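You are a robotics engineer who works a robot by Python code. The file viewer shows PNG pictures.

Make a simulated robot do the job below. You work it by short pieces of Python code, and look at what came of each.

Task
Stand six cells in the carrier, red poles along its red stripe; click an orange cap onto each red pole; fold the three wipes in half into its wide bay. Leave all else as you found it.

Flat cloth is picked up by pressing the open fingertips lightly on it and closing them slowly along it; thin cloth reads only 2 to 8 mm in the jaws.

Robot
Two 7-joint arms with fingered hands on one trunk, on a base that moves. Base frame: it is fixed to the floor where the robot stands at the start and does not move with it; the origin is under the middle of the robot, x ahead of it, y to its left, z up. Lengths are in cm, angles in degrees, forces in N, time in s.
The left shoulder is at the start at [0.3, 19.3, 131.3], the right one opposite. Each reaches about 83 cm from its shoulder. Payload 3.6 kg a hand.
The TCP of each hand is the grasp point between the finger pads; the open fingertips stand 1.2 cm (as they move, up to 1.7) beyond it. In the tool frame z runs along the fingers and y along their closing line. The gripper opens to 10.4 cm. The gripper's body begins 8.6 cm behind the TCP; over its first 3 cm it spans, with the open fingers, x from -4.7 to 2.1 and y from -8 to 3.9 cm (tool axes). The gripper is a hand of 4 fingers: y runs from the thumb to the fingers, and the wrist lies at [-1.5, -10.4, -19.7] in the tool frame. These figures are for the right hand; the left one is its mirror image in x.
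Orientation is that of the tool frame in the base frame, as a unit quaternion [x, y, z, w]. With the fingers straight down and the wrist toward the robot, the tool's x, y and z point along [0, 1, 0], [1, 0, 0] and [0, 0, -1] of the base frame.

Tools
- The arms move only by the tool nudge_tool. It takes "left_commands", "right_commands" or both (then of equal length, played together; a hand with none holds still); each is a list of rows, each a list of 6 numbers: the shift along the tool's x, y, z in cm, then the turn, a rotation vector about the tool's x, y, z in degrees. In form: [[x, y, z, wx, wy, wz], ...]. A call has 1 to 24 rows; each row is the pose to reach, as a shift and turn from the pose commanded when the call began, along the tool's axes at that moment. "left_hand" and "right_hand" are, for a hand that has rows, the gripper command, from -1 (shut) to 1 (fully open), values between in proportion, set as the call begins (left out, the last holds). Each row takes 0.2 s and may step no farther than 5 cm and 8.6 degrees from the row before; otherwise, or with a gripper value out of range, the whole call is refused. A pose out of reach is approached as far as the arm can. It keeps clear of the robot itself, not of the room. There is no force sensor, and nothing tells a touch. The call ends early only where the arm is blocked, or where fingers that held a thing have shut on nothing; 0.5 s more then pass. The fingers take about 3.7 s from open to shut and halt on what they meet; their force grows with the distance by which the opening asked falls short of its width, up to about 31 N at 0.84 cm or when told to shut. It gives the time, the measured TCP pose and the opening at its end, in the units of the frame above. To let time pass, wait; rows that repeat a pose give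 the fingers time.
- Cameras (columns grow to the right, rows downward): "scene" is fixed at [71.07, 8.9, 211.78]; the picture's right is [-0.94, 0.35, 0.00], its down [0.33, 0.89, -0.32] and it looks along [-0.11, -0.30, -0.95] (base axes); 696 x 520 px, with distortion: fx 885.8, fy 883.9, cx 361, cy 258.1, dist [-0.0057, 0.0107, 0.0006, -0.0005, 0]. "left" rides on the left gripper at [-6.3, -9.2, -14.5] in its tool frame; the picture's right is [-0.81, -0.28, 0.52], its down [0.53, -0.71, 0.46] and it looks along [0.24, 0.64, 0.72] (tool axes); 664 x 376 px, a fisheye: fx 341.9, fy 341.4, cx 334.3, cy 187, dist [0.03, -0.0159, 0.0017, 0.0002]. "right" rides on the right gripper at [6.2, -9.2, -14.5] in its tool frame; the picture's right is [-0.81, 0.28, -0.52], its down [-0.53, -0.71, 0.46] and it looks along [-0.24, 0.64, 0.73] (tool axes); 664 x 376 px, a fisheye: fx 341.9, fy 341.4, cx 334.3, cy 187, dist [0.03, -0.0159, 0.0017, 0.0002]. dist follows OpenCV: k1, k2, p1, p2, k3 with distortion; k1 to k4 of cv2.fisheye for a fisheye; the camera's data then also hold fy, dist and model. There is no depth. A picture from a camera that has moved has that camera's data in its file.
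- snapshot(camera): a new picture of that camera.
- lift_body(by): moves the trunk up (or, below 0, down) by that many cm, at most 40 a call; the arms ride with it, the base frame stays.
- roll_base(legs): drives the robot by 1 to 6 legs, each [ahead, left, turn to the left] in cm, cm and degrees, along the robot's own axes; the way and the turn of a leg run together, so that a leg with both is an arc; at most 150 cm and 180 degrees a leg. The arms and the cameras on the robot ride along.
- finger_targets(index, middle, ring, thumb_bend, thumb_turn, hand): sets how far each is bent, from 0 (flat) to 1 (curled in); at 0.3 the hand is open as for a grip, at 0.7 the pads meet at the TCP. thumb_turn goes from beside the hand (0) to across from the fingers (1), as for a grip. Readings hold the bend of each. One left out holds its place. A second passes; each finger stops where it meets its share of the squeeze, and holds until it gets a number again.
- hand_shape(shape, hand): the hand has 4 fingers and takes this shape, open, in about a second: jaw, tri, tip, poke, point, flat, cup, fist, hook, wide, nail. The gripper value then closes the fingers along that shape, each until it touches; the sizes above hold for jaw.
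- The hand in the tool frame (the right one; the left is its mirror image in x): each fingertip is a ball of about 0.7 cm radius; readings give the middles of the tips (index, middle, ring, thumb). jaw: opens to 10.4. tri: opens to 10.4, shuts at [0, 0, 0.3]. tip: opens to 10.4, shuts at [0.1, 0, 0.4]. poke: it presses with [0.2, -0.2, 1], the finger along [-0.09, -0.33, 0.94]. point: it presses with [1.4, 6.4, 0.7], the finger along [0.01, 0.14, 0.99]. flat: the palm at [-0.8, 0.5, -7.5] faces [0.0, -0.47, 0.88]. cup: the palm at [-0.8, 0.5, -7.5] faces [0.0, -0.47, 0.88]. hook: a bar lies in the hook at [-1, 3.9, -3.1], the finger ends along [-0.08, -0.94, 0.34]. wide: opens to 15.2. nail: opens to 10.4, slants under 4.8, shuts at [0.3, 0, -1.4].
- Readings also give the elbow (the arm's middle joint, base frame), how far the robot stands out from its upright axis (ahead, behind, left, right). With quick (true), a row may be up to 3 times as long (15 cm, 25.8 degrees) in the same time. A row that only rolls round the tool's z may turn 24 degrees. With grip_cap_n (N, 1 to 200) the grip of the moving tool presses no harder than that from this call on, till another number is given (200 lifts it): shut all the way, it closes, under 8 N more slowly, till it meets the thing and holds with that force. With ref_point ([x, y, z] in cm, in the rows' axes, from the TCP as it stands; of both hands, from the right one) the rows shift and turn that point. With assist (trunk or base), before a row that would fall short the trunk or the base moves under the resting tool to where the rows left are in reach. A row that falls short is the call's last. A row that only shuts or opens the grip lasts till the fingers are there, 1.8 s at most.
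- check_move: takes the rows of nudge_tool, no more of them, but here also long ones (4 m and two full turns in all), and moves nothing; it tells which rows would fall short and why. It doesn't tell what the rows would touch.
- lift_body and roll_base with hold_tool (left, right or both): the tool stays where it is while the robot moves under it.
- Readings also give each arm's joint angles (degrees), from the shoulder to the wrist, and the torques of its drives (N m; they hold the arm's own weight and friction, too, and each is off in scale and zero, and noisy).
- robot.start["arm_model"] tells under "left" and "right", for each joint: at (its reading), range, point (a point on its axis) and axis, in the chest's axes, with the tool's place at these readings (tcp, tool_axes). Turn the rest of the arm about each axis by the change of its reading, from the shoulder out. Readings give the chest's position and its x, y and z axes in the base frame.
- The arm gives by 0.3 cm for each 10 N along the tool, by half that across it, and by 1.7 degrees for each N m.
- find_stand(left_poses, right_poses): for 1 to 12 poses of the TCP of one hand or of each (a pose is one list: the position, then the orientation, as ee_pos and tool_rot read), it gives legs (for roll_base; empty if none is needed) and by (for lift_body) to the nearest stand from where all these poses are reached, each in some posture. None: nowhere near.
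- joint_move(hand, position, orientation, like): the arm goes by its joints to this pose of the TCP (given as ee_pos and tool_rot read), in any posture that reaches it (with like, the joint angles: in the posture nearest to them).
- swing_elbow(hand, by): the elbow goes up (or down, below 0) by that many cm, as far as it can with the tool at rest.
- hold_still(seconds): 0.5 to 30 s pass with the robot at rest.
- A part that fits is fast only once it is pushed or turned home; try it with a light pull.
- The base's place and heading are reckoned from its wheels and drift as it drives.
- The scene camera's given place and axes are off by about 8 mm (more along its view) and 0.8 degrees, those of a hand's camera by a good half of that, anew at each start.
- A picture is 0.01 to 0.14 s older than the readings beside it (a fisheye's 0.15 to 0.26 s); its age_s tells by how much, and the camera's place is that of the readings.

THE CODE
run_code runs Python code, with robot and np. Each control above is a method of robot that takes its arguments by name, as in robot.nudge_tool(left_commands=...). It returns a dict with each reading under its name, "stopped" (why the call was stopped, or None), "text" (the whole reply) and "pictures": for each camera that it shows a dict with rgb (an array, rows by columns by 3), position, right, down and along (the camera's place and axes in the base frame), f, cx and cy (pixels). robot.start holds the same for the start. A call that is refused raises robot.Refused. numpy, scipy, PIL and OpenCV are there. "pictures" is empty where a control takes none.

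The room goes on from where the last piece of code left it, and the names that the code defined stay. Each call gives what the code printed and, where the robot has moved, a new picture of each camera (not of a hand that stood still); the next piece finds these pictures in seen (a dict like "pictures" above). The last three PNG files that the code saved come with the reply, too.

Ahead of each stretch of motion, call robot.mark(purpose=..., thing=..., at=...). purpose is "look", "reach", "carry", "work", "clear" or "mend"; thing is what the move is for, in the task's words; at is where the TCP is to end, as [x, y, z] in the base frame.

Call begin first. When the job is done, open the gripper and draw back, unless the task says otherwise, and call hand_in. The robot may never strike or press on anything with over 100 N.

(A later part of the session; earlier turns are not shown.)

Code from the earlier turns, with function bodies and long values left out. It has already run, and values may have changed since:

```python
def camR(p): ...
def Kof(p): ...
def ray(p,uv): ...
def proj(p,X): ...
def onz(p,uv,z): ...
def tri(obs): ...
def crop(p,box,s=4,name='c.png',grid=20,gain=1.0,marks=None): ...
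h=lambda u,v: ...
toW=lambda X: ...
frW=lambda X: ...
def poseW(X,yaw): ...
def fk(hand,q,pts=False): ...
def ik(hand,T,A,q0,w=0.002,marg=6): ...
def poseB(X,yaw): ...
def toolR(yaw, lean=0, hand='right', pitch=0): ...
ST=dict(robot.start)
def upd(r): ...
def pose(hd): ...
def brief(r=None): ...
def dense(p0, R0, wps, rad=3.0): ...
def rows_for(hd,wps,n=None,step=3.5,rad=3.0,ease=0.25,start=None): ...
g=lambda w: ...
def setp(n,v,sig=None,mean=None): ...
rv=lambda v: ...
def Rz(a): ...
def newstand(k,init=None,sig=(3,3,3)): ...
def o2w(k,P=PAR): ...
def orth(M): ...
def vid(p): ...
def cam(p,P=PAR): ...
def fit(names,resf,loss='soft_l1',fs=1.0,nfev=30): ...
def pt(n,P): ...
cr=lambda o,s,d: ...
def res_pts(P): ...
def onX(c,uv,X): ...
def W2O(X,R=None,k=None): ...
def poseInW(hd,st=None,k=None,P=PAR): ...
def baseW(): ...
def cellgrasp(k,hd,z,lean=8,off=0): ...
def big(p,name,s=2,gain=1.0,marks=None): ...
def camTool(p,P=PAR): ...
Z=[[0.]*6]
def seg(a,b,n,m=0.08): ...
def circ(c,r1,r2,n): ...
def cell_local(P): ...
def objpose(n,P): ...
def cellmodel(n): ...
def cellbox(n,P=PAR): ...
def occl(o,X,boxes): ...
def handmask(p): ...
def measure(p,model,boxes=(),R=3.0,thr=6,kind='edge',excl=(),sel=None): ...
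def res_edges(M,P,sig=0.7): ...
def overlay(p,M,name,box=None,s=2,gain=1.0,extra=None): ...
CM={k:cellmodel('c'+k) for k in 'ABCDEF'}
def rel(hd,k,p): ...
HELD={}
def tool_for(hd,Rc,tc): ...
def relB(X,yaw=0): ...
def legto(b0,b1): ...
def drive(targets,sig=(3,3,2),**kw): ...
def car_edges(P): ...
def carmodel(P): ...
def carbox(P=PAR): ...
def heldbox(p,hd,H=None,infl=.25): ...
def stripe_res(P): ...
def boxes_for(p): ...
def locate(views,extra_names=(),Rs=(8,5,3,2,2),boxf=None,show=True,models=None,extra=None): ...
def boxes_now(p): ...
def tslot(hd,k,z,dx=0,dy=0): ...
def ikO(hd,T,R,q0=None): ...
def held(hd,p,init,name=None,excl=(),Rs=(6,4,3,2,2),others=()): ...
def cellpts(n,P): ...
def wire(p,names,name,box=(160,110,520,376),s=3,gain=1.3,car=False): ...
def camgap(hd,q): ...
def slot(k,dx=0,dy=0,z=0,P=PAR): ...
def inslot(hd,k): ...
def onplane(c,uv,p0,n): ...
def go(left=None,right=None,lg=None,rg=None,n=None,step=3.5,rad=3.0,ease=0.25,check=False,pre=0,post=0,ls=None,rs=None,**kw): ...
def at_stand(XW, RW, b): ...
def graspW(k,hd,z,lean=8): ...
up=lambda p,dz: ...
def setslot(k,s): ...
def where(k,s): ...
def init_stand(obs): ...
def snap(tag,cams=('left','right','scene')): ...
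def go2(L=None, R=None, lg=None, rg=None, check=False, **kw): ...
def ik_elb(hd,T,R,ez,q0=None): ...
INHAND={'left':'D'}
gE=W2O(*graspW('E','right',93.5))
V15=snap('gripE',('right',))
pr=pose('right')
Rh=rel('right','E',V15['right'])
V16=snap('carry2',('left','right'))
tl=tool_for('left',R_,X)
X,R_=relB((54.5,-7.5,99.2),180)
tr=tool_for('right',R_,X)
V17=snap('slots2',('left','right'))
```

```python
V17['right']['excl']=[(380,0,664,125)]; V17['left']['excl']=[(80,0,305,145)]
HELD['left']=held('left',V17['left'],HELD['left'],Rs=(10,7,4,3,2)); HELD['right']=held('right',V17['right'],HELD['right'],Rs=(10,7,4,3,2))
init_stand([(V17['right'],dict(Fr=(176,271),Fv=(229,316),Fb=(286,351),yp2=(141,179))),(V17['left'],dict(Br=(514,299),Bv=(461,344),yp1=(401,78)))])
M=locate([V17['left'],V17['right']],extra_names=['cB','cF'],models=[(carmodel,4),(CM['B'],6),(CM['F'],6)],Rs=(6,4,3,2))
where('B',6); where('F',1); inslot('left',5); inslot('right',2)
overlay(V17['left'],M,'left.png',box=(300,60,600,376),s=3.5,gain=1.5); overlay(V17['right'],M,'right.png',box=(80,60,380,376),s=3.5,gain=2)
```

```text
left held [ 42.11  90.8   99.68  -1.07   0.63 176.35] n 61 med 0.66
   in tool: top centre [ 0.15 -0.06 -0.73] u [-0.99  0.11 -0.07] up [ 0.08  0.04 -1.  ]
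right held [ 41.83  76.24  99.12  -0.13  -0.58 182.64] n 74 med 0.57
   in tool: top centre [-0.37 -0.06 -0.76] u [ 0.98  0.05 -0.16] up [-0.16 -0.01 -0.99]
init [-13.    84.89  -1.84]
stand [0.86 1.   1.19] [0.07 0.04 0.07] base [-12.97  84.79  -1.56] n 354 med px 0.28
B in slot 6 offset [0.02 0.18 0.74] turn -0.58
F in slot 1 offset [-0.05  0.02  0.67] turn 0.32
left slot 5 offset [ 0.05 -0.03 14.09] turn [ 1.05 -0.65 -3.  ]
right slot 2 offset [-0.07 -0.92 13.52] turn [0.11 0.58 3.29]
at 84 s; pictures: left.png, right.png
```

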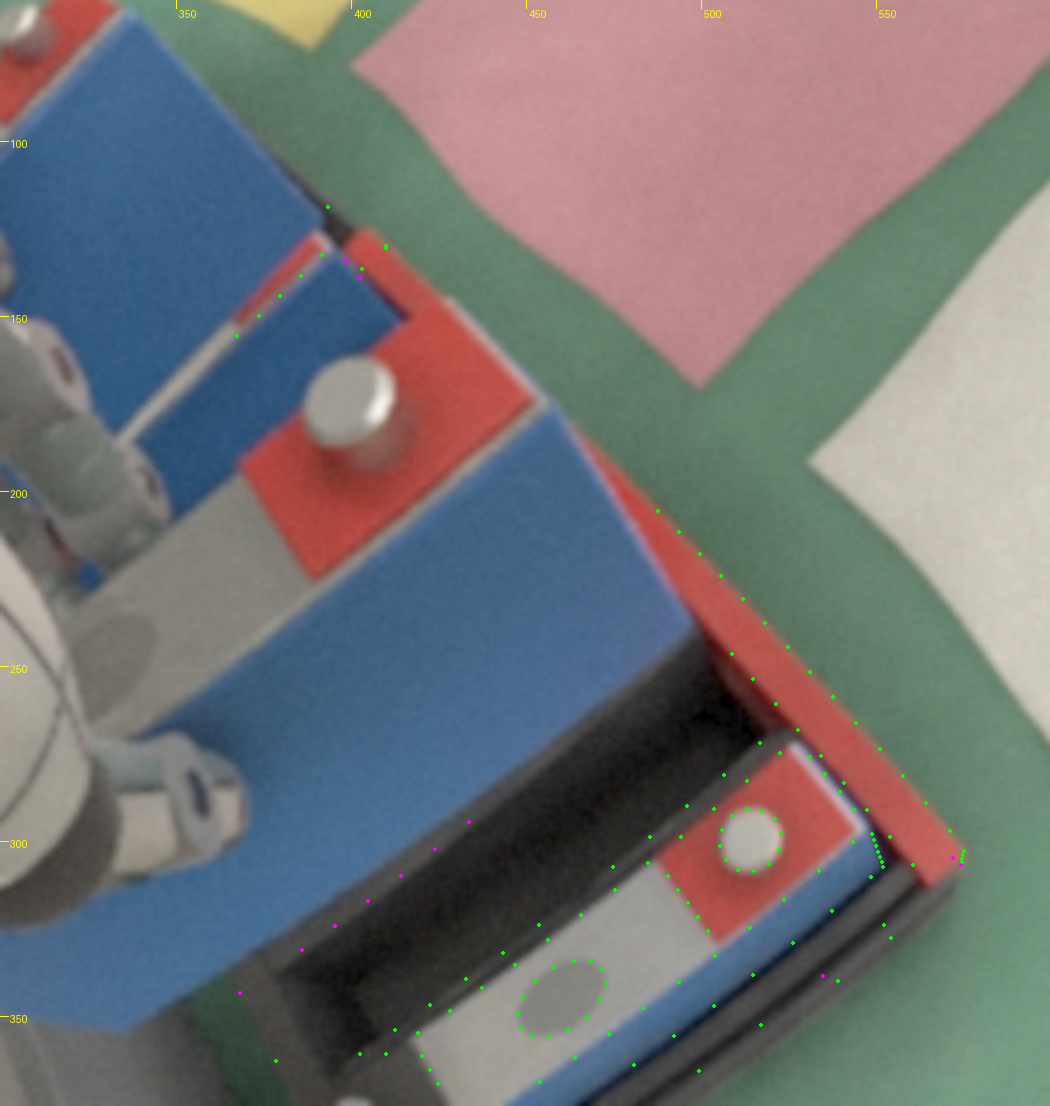

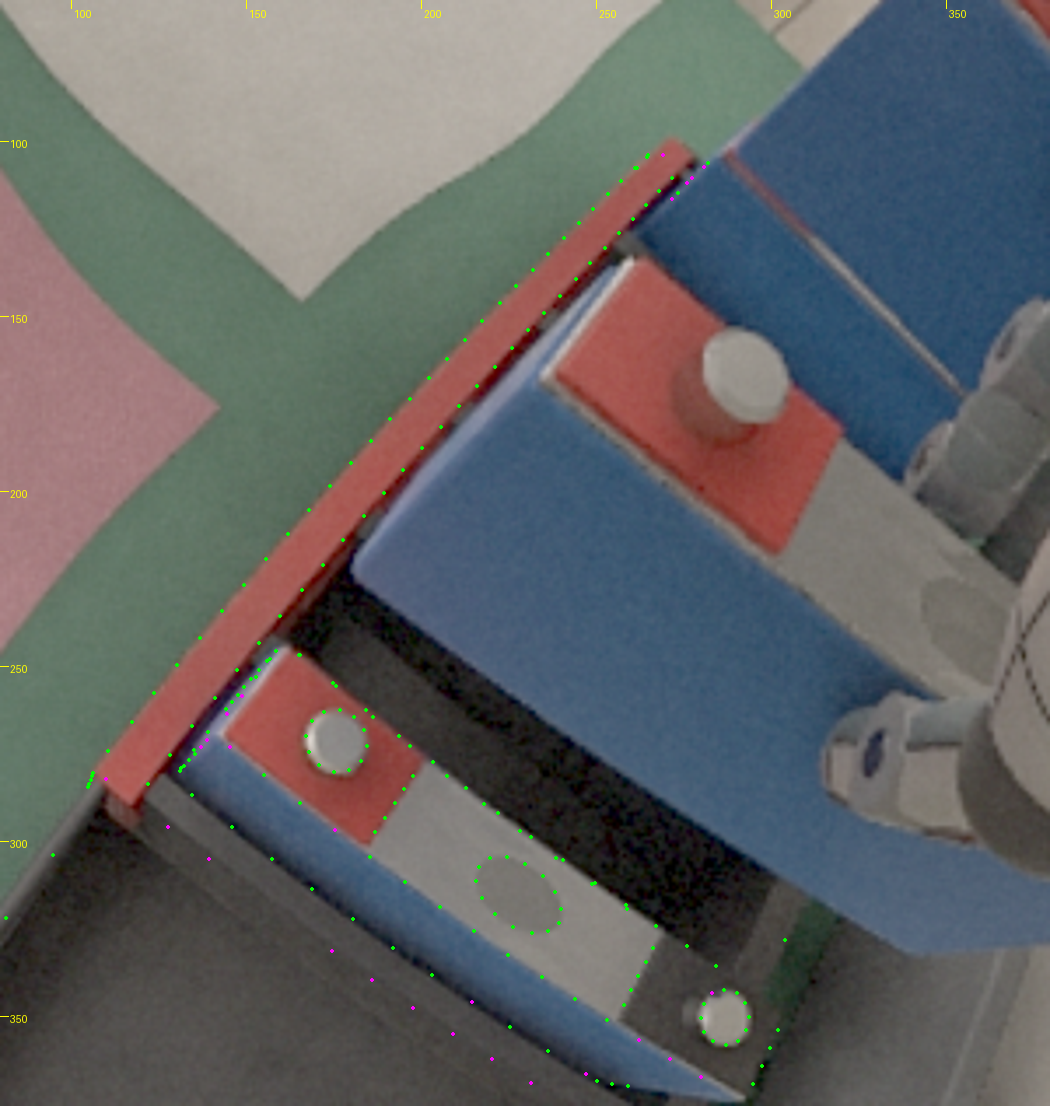

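```python
tl,tr=tslot('left',5,6.3),tslot('right',2,6.3)
a=dict(left=[tslot('left',5,11.5),tl],right=[tslot('right',2,11),tr],n=7,rad=1,ease=.35)
if go(left=a['left']+[tslot('left',5,.7)],right=a['right']+[tslot('right',2,.7)],check=True):
    robot.mark(purpose='carry',thing='cells',at=[float(x) for x in tr[0]])
    go(**a); brief()
    V18=snap('over2',('left','right')); V18['right']['excl']=[(380,0,664,125)]; V18['left']['excl']=[(80,0,305,145)]
    M=locate([V18['left'],V18['right']],models=[(carmodel,4),(CM['B'],6),(CM['F'],6)],Rs=(3,2))
    HELD['left']=held('left',V18['left'],HELD['left'],Rs=(10,7,4,3,2)); HELD['right']=held('right',V18['right'],HELD['right'],Rs=(10,7,4,3,2))
    inslot('left',5); inslot('right',2)
    wire(V18['left'],['h_left'],'left.png',box=(220,60,600,376),s=3,car=True,gain=1.6); wire(V18['right'],['h_right'],'right.png',box=(90,60,470,376),s=3,car=True,gain=2.2)
```

```text
6 rows: every row is in reach
t 86.2 stopped None base [134.4, 1.34, -102.2] out [60.0, 26.0, 35.0, 36.0] chest [134.84, 2.71, 131.57] trunk [-53.7, 0.0]
  left [129.94, -53.95, 100.47] [-0.591, 0.806, -0.007, -0.047] w 1.6 q [70.1, 19.1, -52.4, 51.6, 90.0, -78.9, -76.7] elb [155.3, -32.1, 119.4]
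  right [116.74, -51.09, 100.31] [0.756, 0.649, -0.066, 0.051] w 1.88 q [66.7, 21.1, -51.1, 61.9, 82.6, -74.9, -70.2] elb [101.1, -19.4, 118.0]
stand [0.83 0.98 1.19] [0.05 0.03 0.05] base [-12.95  84.76  -1.56] n 326 med px 0.28
left held [ 42.28  90.73  92.11  -0.08  -0.13 178.77] n 64 med 0.42
   in tool: top centre [ 0.13 -0.1  -0.67] u [-0.99  0.1  -0.08] up [ 0.09  0.04 -0.99]
right held [ 42.1   76.92  92.07   0.9    0.78 180.89] n 74 med 0.69
   in tool: top centre [-0.27 -0.05 -0.75] u [ 0.99  0.02 -0.15] up [-0.15  0.01 -0.99]
left slot 5 offset [-0.02  0.04  6.51] turn [ 0.08  0.13 -0.33]
right slot 2 offset [ 0.02 -0.11  6.47] turn [-0.88 -0.8   1.79]
at 86 s; pictures: scene, right, left, left.png, right.png
```

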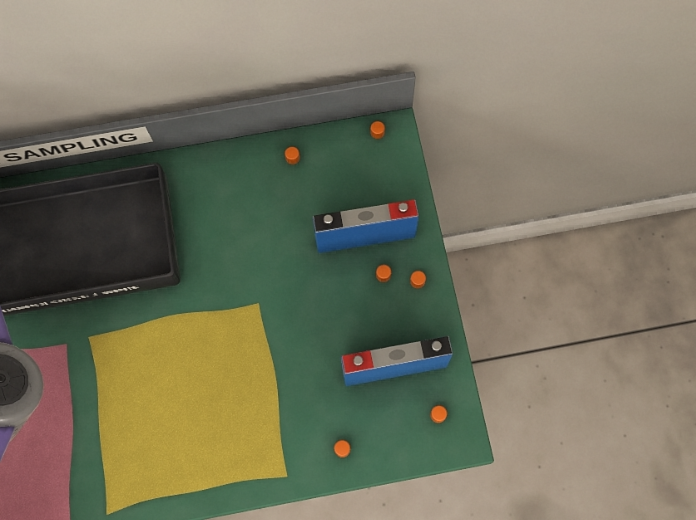

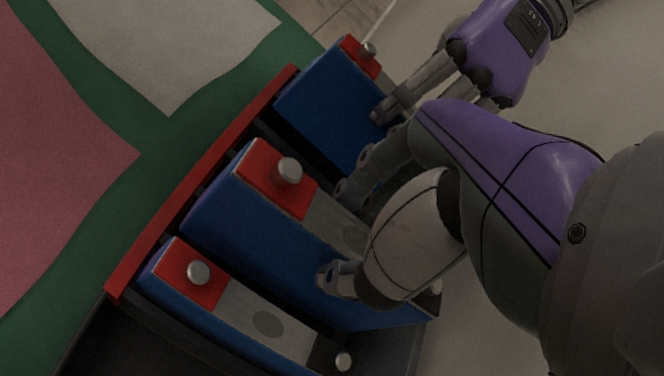

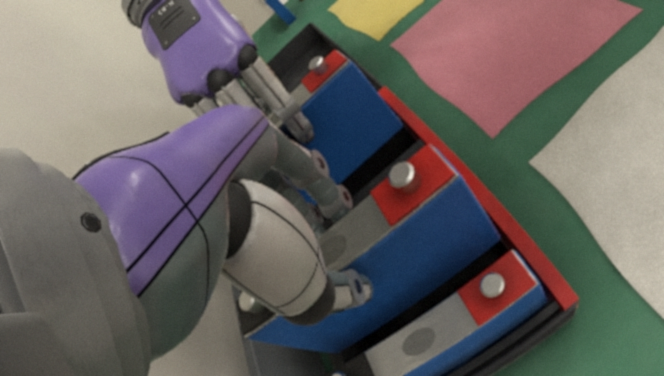

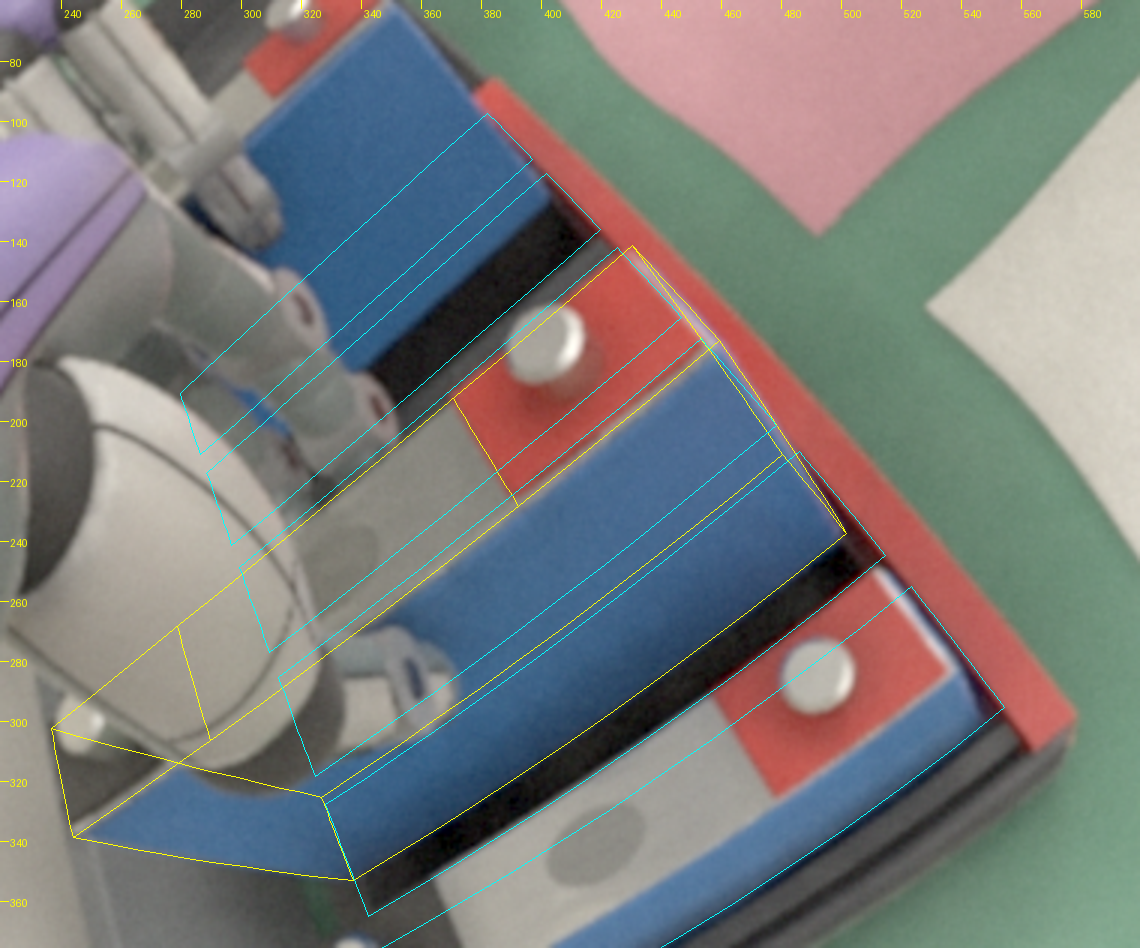

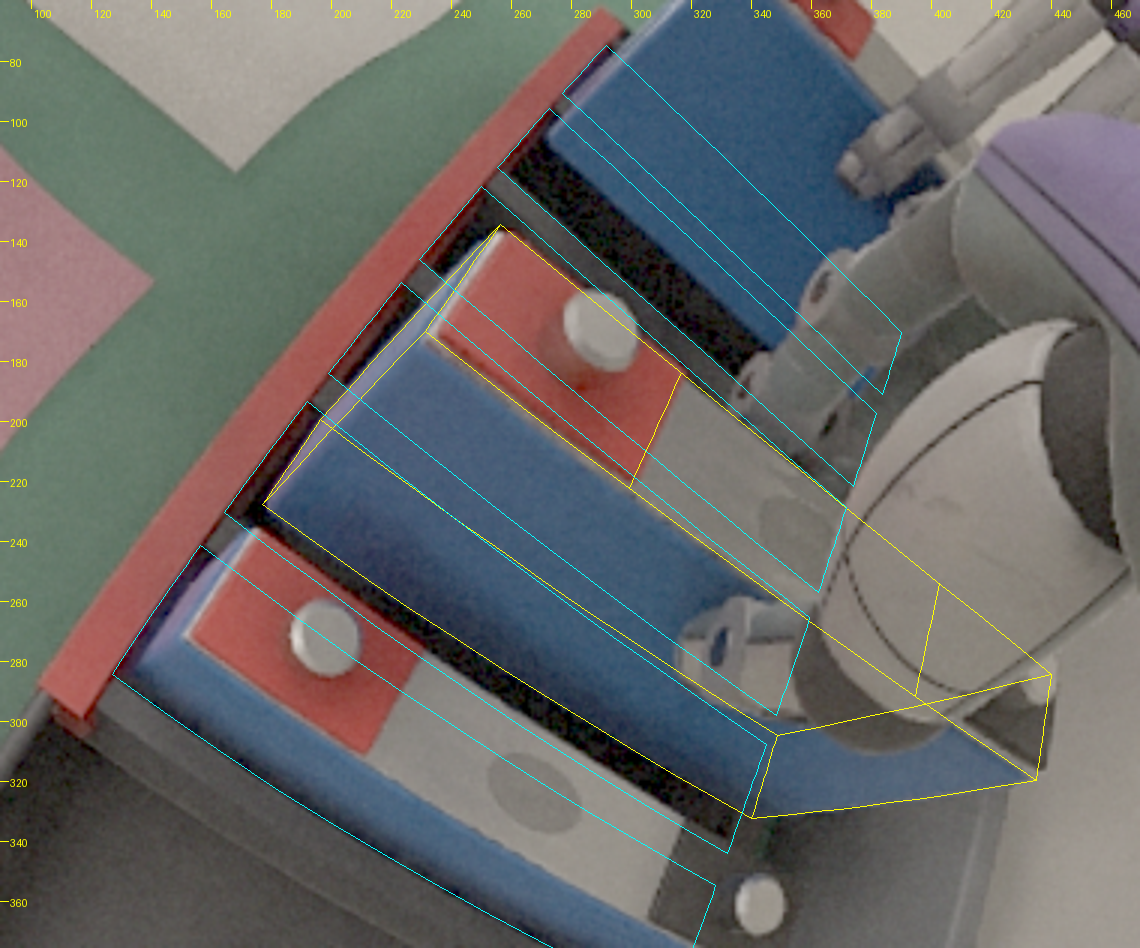

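```python
wl=[tslot('left',5,5.8),tslot('left',5,.7)]; wr=[tslot('right',2,5.7),tslot('right',2,.7)]
print(wl[-1][0],wr[-1][0])
robot.mark(purpose='carry',thing='cells',at=[float(x) for x in wr[-1][0]])
go(left=wl,right=wr,n=8,rad=.3,ease=.35); brief(); print(ST['left_fingertips'],ST['right_fingertips'])
V19=snap('in2',('left','right'))
crop(V19['left'],(250,120,520,376),s=4,gain=1.4,name='left.png'); crop(V19['right'],(160,120,430,376),s=4,gain=2,name='right.png')
```

```text
[129.92 -53.95  94.66] [116.71 -51.18  94.54]
t 88.3 stopped None base [134.4, 1.34, -102.2] out [60.0, 26.0, 33.0, 35.0] chest [134.87, 2.72, 131.57] trunk [-53.7, 0.0]
  left [129.98, -53.92, 94.64] [-0.591, 0.805, -0.007, -0.045] w 1.6 q [66.9, 15.5, -52.2, 42.6, 88.8, -75.1, -84.6] elb [153.5, -31.4, 117.7]
  right [116.8, -51.22, 94.61] [0.767, 0.637, -0.055, 0.051] w 1.88 q [62.9, 18.2, -50.7, 54.1, 82.0, -70.2, -76.0] elb [102.7, -19.1, 116.0]
[[-0.57, 1.66, 0.42], [1.07, 1.49, 0.39], [2.75, 1.49, -0.18], [0.0, -1.94, 0.25]] [[0.59, 1.75, 0.41], [-1.11, 1.74, 0.43], [-2.91, 1.7, 0.0], [0.03, -1.76, 0.32]]
at 88 s; pictures: scene, right, left, left.png, right.png
```

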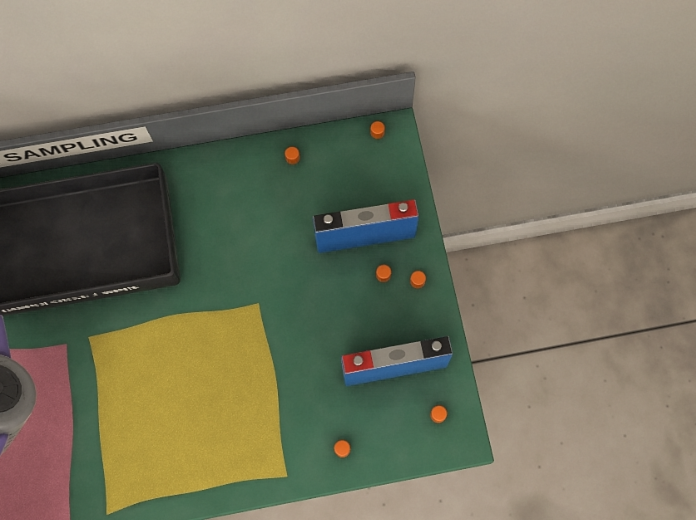

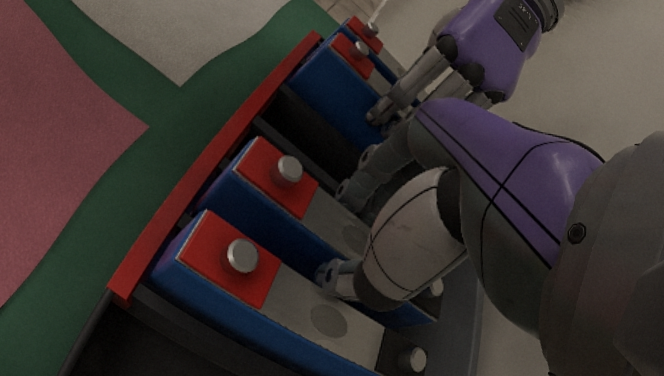

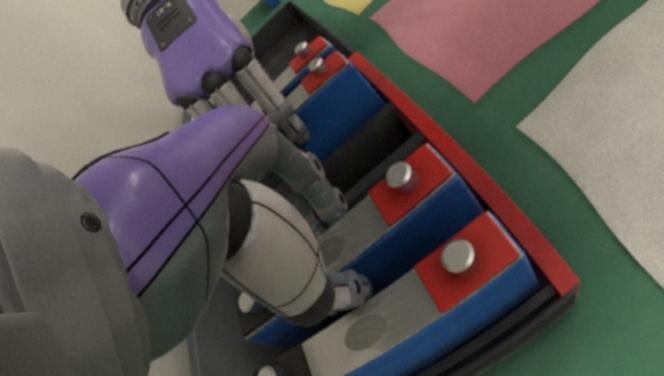

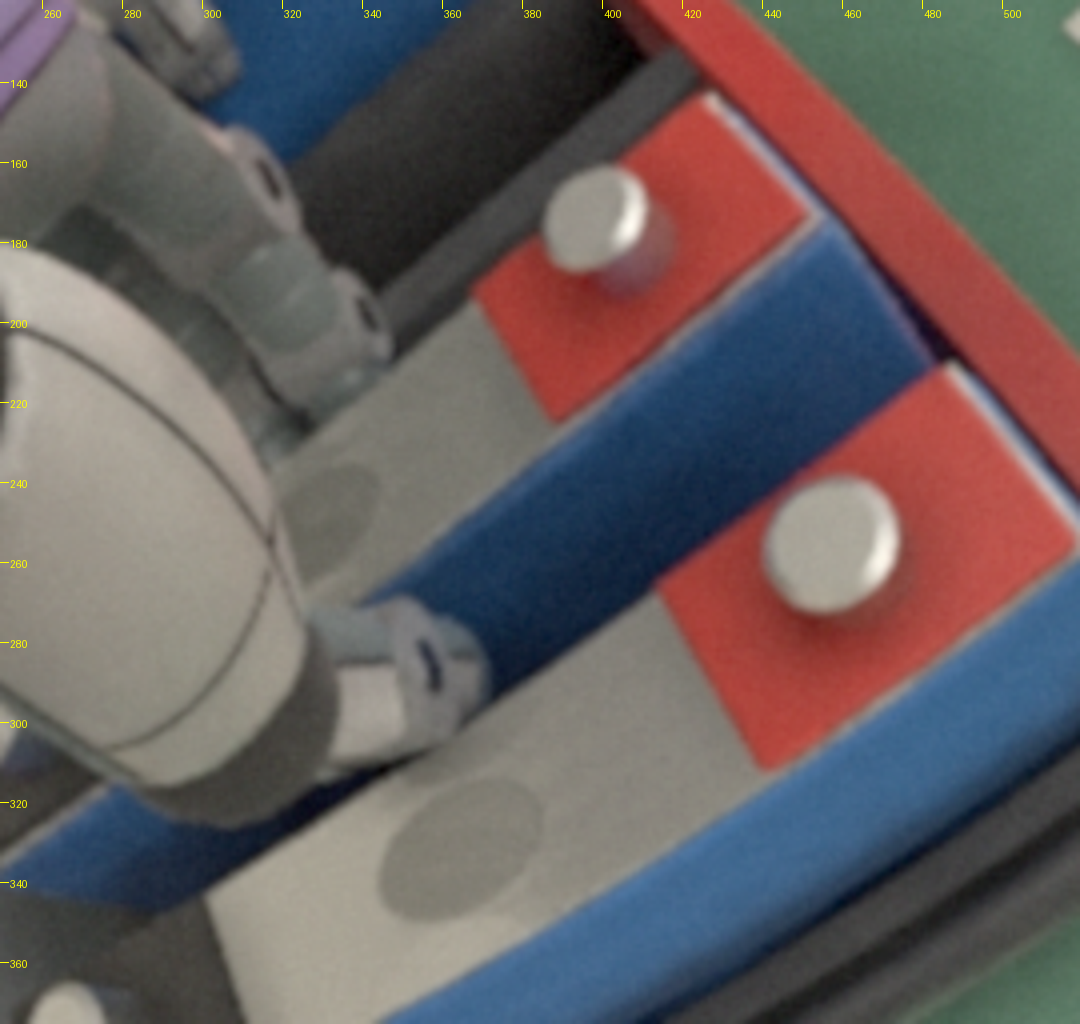

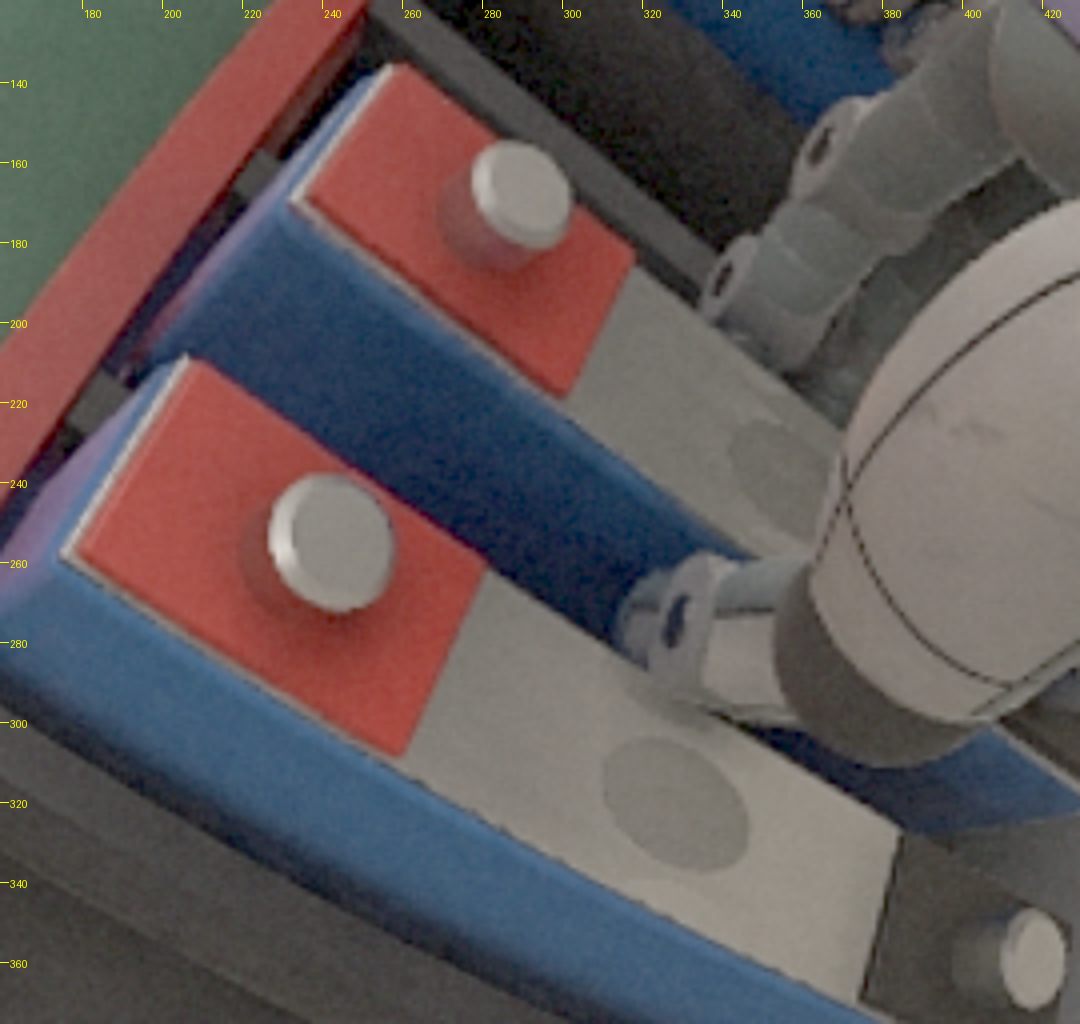

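```python
def shift_t(p,v): return (p[0]+p[1]@np.array(v,float),p[1])
robot.mark(purpose='clear',thing='cells',at=[float(x) for x in up(wr[-1],6)[0]])
L_=[[0,.1,0,0,0,0],[0,.2,0,0,0,0],[0,.2,0,0,0,0]]
def rise(hd,p,dz,n,dy=.2):
    q=shift_t(p,(0,dy,0)); rw=rows_for(hd,[up(q,dz)],n=n,ease=.35,start=(q[0],p[1]))
    return [[r[0],r[1]+dy]+r[2:] for r in rw]
go2(L_+rise('left',wl[-1],6,4),L_+rise('right',wr[-1],6,4),lg=g(2.9),rg=g(2.9)); brief()
INHAND={}; setslot('D',5); setslot('E',2)
V20=snap('out2',('left','right'))
```

```text
t 90.5 stopped None base [134.4, 1.34, -102.2] out [60.0, 26.0, 35.0, 36.0] chest [134.86, 2.82, 131.57] trunk [-53.7, 0.0]
  left [129.74, -53.82, 100.66] [-0.593, 0.804, -0.007, -0.046] w 3.04 q [70.5, 19.2, -53.2, 51.8, 90.5, -78.4, -75.9] elb [155.3, -32.1, 119.6]
  right [116.94, -51.2, 100.59] [0.767, 0.637, -0.056, 0.052] w 2.88 q [66.3, 20.5, -49.6, 61.4, 81.9, -75.1, -68.6] elb [101.3, -19.5, 117.8]
at 91 s; pictures: scene, right, left
```

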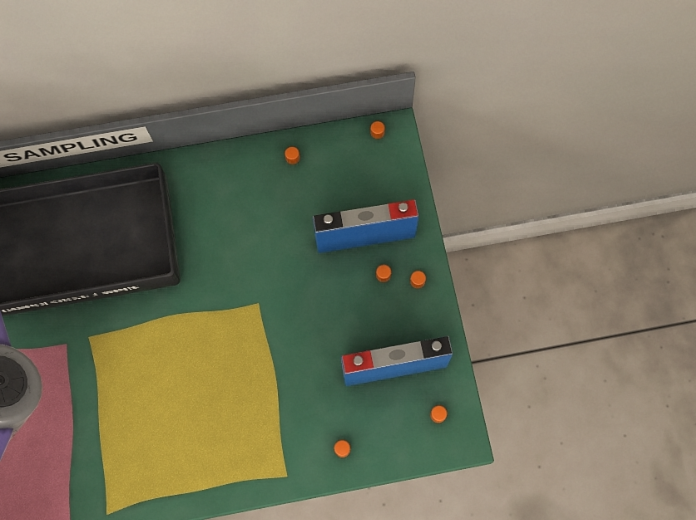

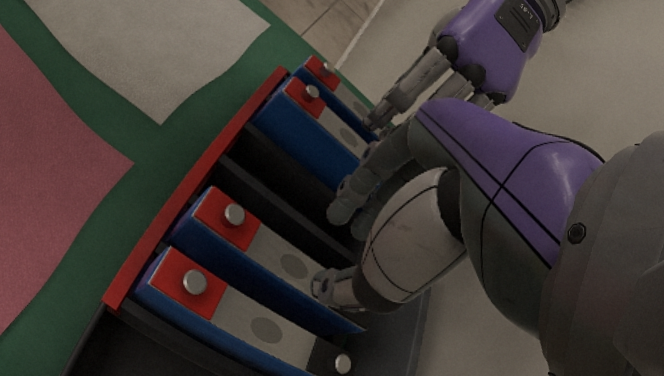

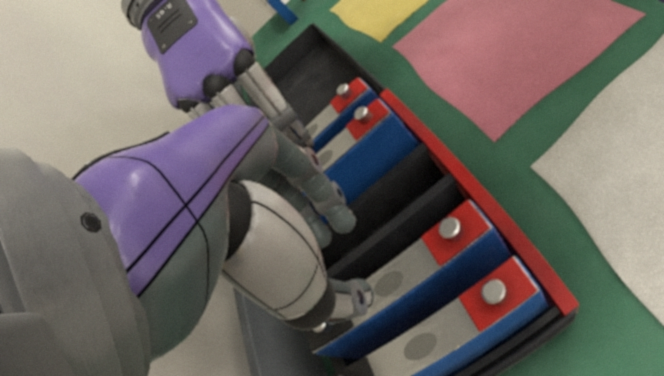

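```python
V20['right']['excl']=[(362,0,664,135)]; V20['left']['excl']=[(80,0,315,150)]
def fitcells(views,ks,Rs=(6,4,3,2),extra=()):
    for Rr in Rs:
        M=[m for p in views for k in ks for m in [measure(p,CM[k],boxes_now(p),R=Rr)] if m]
        fit(['c'+k for k in ks]+list(extra),lambda P:res_edges(M,P),loss='cauchy',nfev=8,fs=max(1,Rr/2))
    return M
SL={'F':1,'E':2,'D':5,'B':6}
M=fitcells(V20.values(),'BDEF')
for k,s in SL.items(): where(k,s)
bC=(-21,1,0); bA=(-23,30,0)
tl=at_stand(*graspW('C','left',101.5),bC); tr=at_stand(*graspW('A','right',101.5),bA)
a=dict(left=[tl],right=[tr],n=16)
print(ikO('right',*tr),ikO('left',*tl))
if go(**a,check=True):
    robot.mark(purpose='reach',thing='cell',at=[float(x) for x in W2O(graspW('C','left',101.5)[0])])
    go(**a,lg=g(4.2),rg=g(4.2)); drive([bC],sig=(2,2,2)); brief(); print(baseW())
    V21=snap('standC')
```

```text
F in slot 1 offset [0.07 0.01 0.69] turn 0.32
E in slot 2 offset [0.1  0.13 0.71] turn -0.21
D in slot 5 offset [-0.13  0.12  0.79] turn -0.53
B in slot 6 offset [-0.07  0.2   0.8 ] turn -0.68
(array([  27.,   43.,  -32.,  135.,   19., -100.,   45.]), np.float64(0.01), array([ 93.69,  -1.1 , 109.77])) (array([ 52.,  15., -40.,  89.,  12., -89.,  32.]), np.float64(0.0), array([154.49, -27.22, 111.28]))
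16 rows: every row is in reach
legs [[-6.91, -83.87, 1.56]] stopped None
t 101.4 stopped None base [55.81, 24.76, -101.1] out [62.0, 26.0, 37.0, 49.0] chest [55.91, 25.97, 131.55] trunk [-53.6, 0.0]
  left [54.35, -31.89, 101.5] [0.991, -0.114, 0.066, 0.009] w 4.2 q [61.4, 23.5, -56.4, 89.2, 24.4, -84.1, 44.5] elb [79.7, -6.2, 115.5]
  right [29.38, -8.3, 101.54] [0.992, -0.103, -0.068, -0.008] w 4.08 q [34.1, 49.7, -41.7, 135.5, 23.1, -96.5, 53.4] elb [12.3, 20.4, 113.1]
[-21.45   3.2   -0.46]
at 101 s; pictures: scene, right, left
```

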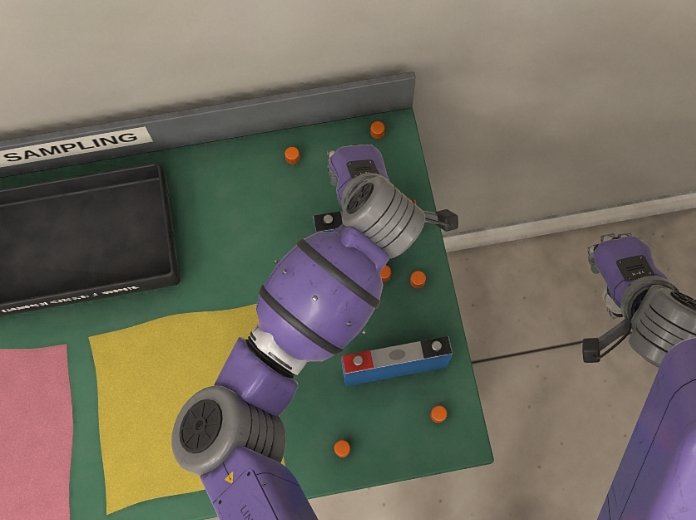

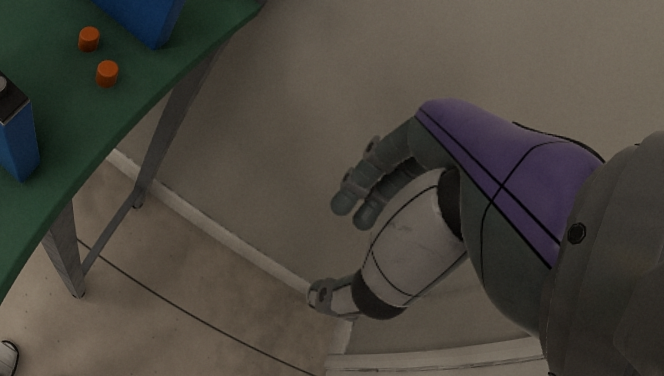

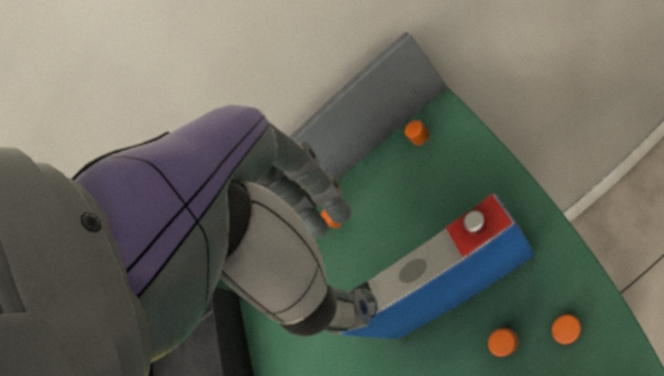

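```python
init_stand([(V21['left'],dict(Cr=(473,221),Cv=(413,270),k6=(415,128),k3=(567,328),k4=(502,341))),(V21['right'],dict(k3=(107,67),k4=(90,33)))])
M=locate([V21['left'],V21['right']],models=[(CM[k],6) for k in 'AC'],Rs=(4,3,2))
gC=W2O(*graspW('C','left',93.3)); print(gC[0],pose('left')[0])
assert np.linalg.norm(gC[0][:2]-pose('left')[0][:2])<4
robot.mark(purpose='reach',thing='cell',at=[float(x) for x in gC[0]])
go(left=[up(gC,4.5),gC],n=7,rad=1,ease=.35)
go2(L=Z,lg=-1); print(ST['left_width'],ST['left_fingertips'],ST['left_ee_pos']); V22=snap('gripC',('left',))
assert 1.5<ST['left_width']<2.4
INHAND={'left':'C'}; HELD['left']=held('left',V22['left'],rel('left','C',V22['left']),Rs=(10,7,4,3,2))
pl=pose('left'); X,R_=relB((54.5,5,99.3),180); tl=tool_for('left',R_,X)
robot.mark(purpose='carry',thing='cell',at=[float(x) for x in tl[0]])
go(left=[up(pl,6),tl],rad=2,n=18); brief()
```

```text
init [-21.22   2.61  -0.13]
stand [-0.27 -0.81  1.42] [0.09 0.04 0.09] base [-21.21   2.61  -0.23] n 142 med px 0.33
[ 53.34 -31.49  93.3 ] [ 54.35 -31.89 101.5 ]
1.88 [[-0.72, 1.7, 0.36], [1.1, 1.81, 0.43], [2.67, 1.83, -0.07], [0.06, -1.81, 0.26]] [53.36, -31.52, 93.41]
left held [ 34.49  10.77  85.59   0.03  -0.33 -91.8 ] n 66 med 0.48
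   in tool: top centre [ 0.17 -0.03 -1.2 ] u [-0.99  0.   -0.14] up [ 0.14  0.   -0.99]
t 109.2 stopped None base [55.82, 24.77, -101.1] out [58.0, 26.0, 38.0, 49.0] chest [55.94, 25.94, 131.56] trunk [-53.6, 0.0]
  left [50.18, -29.71, 107.07] [-0.632, 0.771, -0.045, -0.055] w 1.76 q [73.3, 23.6, -54.4, 69.0, 86.2, -76.9, -58.0] elb [79.2, -8.9, 121.1]
  right [29.41, -8.32, 101.54] [0.992, -0.103, -0.068, -0.008] w 4.08 q [34.1, 49.7, -41.7, 135.4, 23.1, -96.6, 53.4] elb [12.3, 20.4, 113.1]
at 109 s; pictures: scene, left
```

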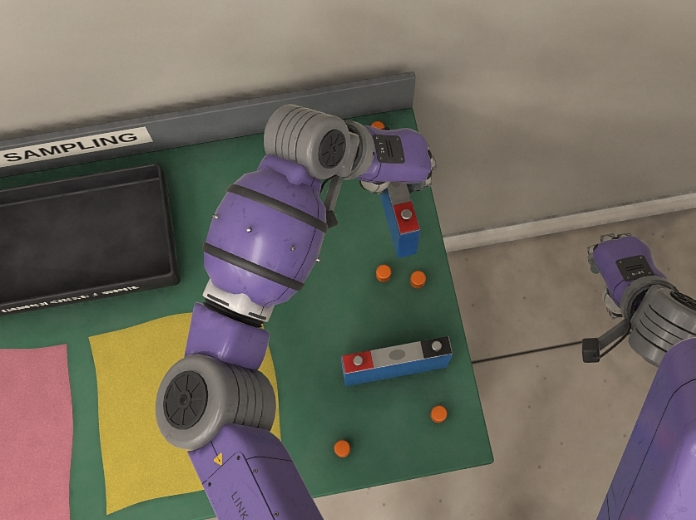

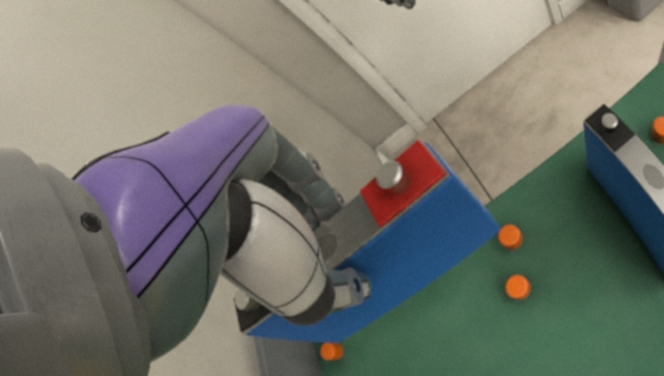

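```python
robot.mark(purpose='reach',thing='cell',at=[float(x) for x in W2O(graspW('A','right',101.5)[0])])
drive([bA],sig=(1.5,1.5,1.5)); brief(); print(baseW()); V23=snap('standA')
M=locate([V23['right']],models=[(CM['A'],6)],Rs=(12,8,4,3,2)); overlay(V23['right'],M,'right.png',gain=1.7)
HELD['left']=held('left',V23['left'],HELD['left'],Rs=(14,10,7,4,3,2))
gA=W2O(*graspW('A','right',93.4)); print(gA[0],pose('right')[0])
```

```text
legs [[-1.84, 27.38, 0.23]] stopped None
t 112.5 stopped None base [82.71, 20.69, -101.2] out [58.0, 26.0, 38.0, 49.0] chest [82.8, 22.37, 131.56] trunk [-53.6, 0.0]
  left [77.05, -33.29, 107.07] [-0.633, 0.771, -0.045, -0.055] w 1.76 q [73.3, 23.5, -54.4, 69.0, 86.2, -76.9, -57.8] elb [106.1, -12.5, 121.1]
  right [56.29, -11.93, 101.54] [0.992, -0.102, -0.068, -0.008] w 4.08 q [34.1, 49.7, -41.7, 135.4, 23.1, -96.5, 53.4] elb [39.1, 16.8, 113.1]
[-22.28  29.79  -0.33]
stand [-0.29 -0.07  1.36] [0.09 0.07 0.14] base [-22.33  29.67  -0.39] n 103 med px 0.33
left held [ 31.8   34.22  99.23   0.68  -1.25 180.19] n 64 med 0.55
   in tool: top centre [ 0.41 -0.1  -1.15] u [-0.99  0.01 -0.16] up [ 0.16 -0.01 -0.99]
[ 57.23 -11.64  93.4 ] [ 56.29 -11.93 101.54]
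at 112 s; pictures: scene, right, left, right.png
```

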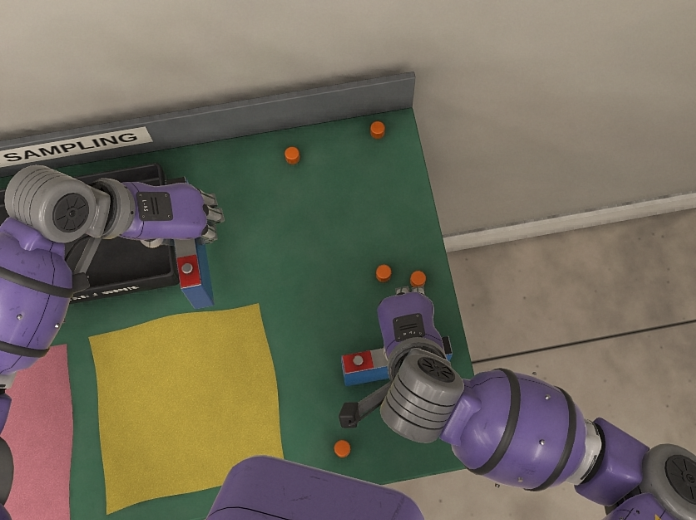

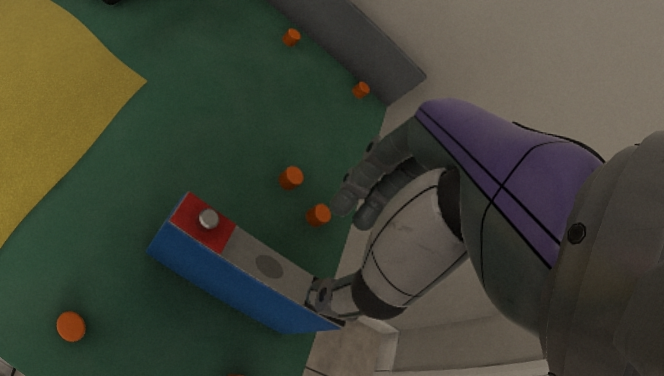

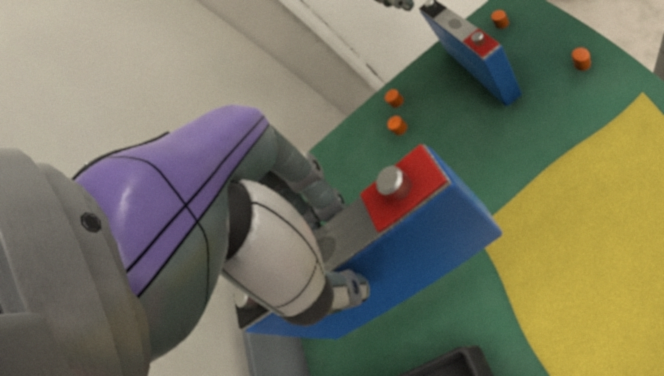

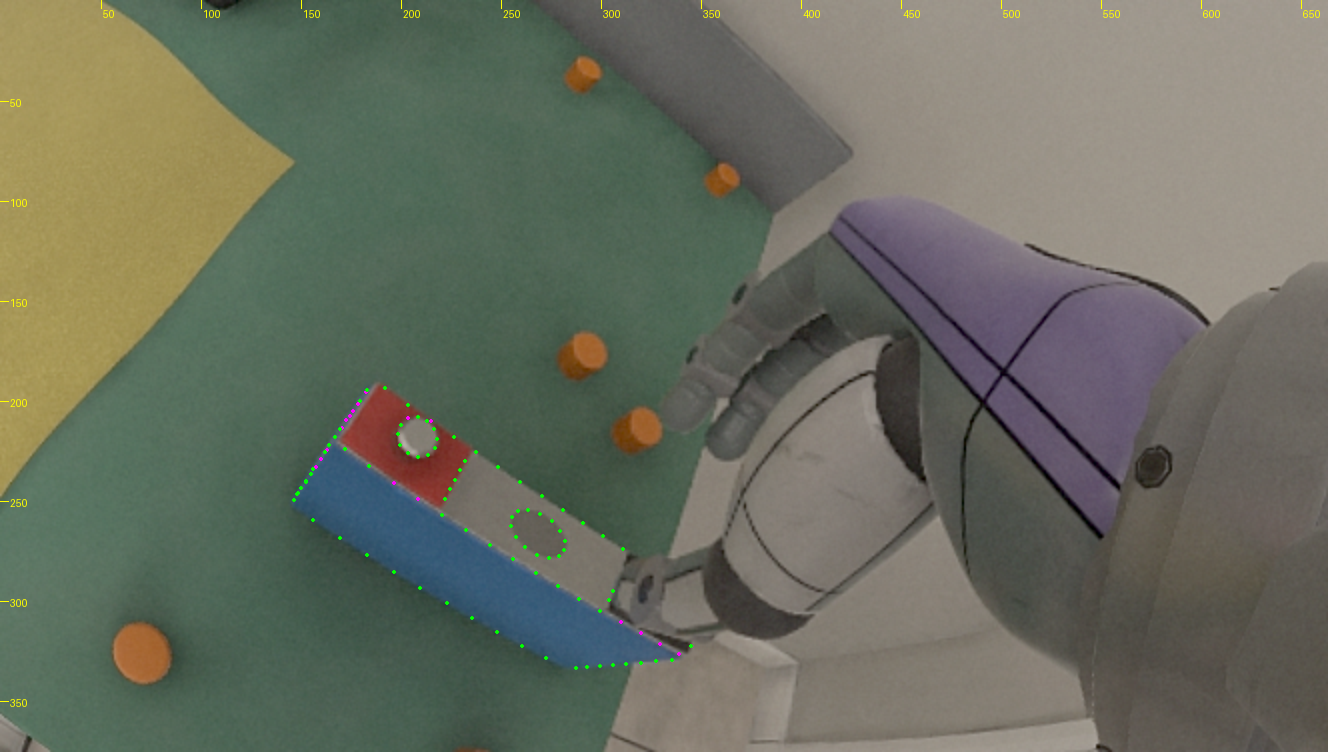

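```python
robot.mark(purpose='reach',thing='cell',at=[float(x) for x in gA[0]])
go(right=[up(gA,4.5),gA],n=7,rad=1,ease=.35)
go2(R=Z,rg=-1); print(ST['right_width'],ST['right_fingertips'],ST['right_ee_pos']); V24=snap('gripA',('right',))
assert 1.5<ST['right_width']<2.4
INHAND['right']='A'; HELD['right']=held('right',V24['right'],rel('right','A',V24['right']),Rs=(10,7,4,3,2))
pr=pose('right'); X,R_=relB((54.5,-11.5,99.3),180); tr=tool_for('right',R_,X)
robot.mark(purpose='carry',thing='cells',at=[float(x) for x in W2O(slot(4,z=22)[1])])
go(right=[up(pr,6),tr],rad=2,n=18); print(ST['right_width'],ST['left_width'],camgap('right',ST['right_joint angles']),slot(4)[1])
assert ST['right_width']>1.4 and ST['left_width']>1.4 and not ST['stopped']
drive([(-12.9,81.4,-0.9)],sig=(1.5,1.5,1.5)); brief(); print(baseW(),ST['left_fingertips'],ST['right_fingertips'])
V25=snap('slots3',('left','right'))
```

```text
2.0 [[0.94, 1.77, 0.41], [-1.13, 1.74, 0.39], [-2.69, 1.89, 0.0], [0.13, -1.86, 0.29]] [57.16, -11.72, 93.43]
right held [14.26 10.6  85.61 -0.05 -0.49 88.89] n 70 med 0.75
   in tool: top centre [-0.29 -0.05 -1.19] u [ 0.99  0.   -0.14] up [-0.14 -0.   -0.99]
1.6 1.8 (np.float64(7.1), np.float64(6.2)) [42.22 86.14 85.59]
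legs [[8.84, 51.81, -0.51]] stopped None
t 125.3 stopped None base [130.18, 2.4, -101.8] out [59.0, 26.0, 38.0, 40.0] chest [130.69, 3.83, 131.58] trunk [-53.7, -0.1]
  left [124.08, -51.75, 107.01] [-0.627, 0.776, -0.044, -0.055] w 1.76 q [73.2, 23.5, -54.4, 68.8, 86.2, -76.8, -58.0] elb [153.4, -31.3, 121.2]
  right [108.12, -48.45, 107.17] [0.775, 0.628, -0.061, 0.046] w 1.72 q [70.0, 28.7, -47.5, 69.8, 85.6, -81.7, -63.3] elb [93.2, -17.0, 120.4]
[-13.27  79.73  -0.99] [[-0.58, 1.72, 0.45], [1.2, 1.62, 0.38], [2.66, 1.48, 0.13], [0.07, -1.96, 0.27]] [[0.32, 1.79, 0.3], [-1.13, 1.6, 0.42], [-2.7, 1.51, -0.11], [-0.11, -1.85, 0.33]]
at 125 s; pictures: scene, right, left
```

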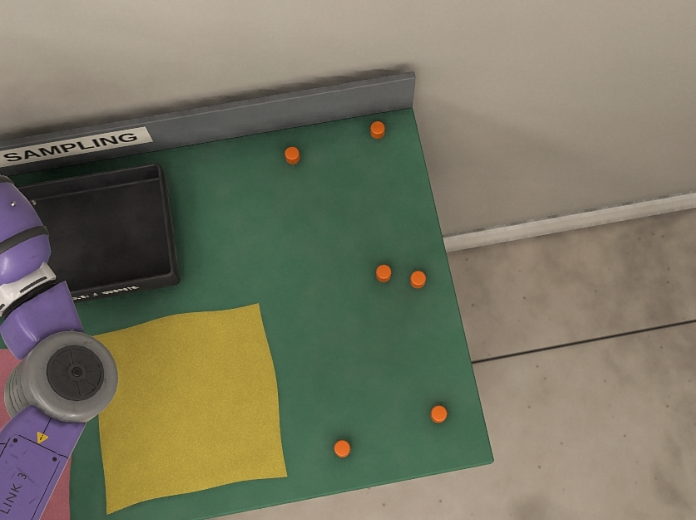

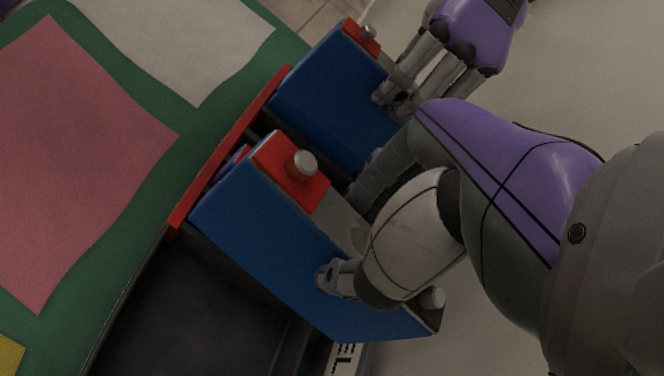

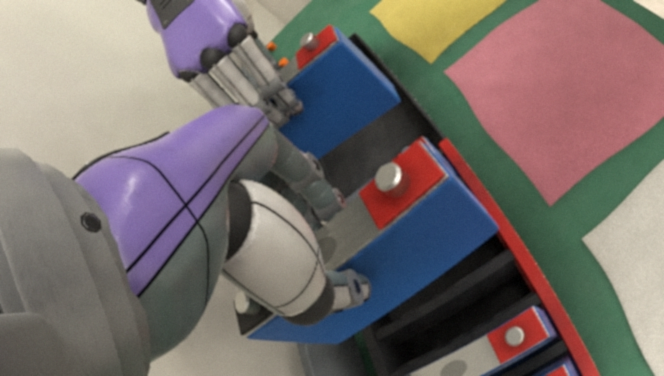

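```python
V25['right']['excl']=[(370,0,664,125)]; V25['left']['excl']=[(130,0,305,130)]
HELD['left']=held('left',V25['left'],HELD['left'],Rs=(14,10,7,4,3,2)); HELD['right']=held('right',V25['right'],HELD['right'],'c.png',Rs=(20,14,10,7,4,3,2))
init_stand([(V25['right'],dict(yp2=(180,134))),(V25['left'],dict(Dr=(514,335),Dv=(454,369),yp1=(444,71),y4=(432,63)))])
M=locate([V25['left'],V25['right']],models=[(carmodel,4)]+[(CM[k],6) for k in 'BD'],Rs=(6,4,3,2))
inslot('left',4); overlay(V25['left'],M,'left.png',box=(300,60,600,376),s=3,gain=1.5)
print(ikO('left',*tslot('left',4,.8)),ikO('right',*tslot('right',3,.8)))
go(left=[tslot('left',4,11.5),tslot('left',4,.7)],check=True)
```

```text
left held [ 41.15  83.88  99.18   0.98  -0.87 182.24] n 70 med 0.62
   in tool: top centre [ 0.38 -0.16 -1.16] u [-0.99  0.06 -0.15] up [ 0.15 -0.02 -0.99]
right held [ 41.2   67.26  99.39   0.87  -0.84 170.88] n 75 med 0.67
   in tool: top centre [-0.72 -0.22 -1.15] u [ 0.98  0.14 -0.17] up [-0.17  0.01 -0.99]
init [-13.34  79.55  -0.56]
stand [0.31 1.09 1.3 ] [0.06 0.04 0.05] base [-13.33  79.89  -1.05] n 358 med px 0.37
left slot 4 offset [-1.1  -2.16 13.59] turn [-1.01  0.85  3.08]
(array([ 65.,  19., -56.,  52.,  86., -69., -78.]), np.float64(0.0), array([151.28, -29.83, 116.91])) (array([ 67.,   5., -54.,  43.,  81., -68., -80.]), np.float64(0.0), array([105.1 , -21.32, 117.11]))
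6 rows: every row is in reach
at 125 s; pictures: scene, c.png, left.png
```

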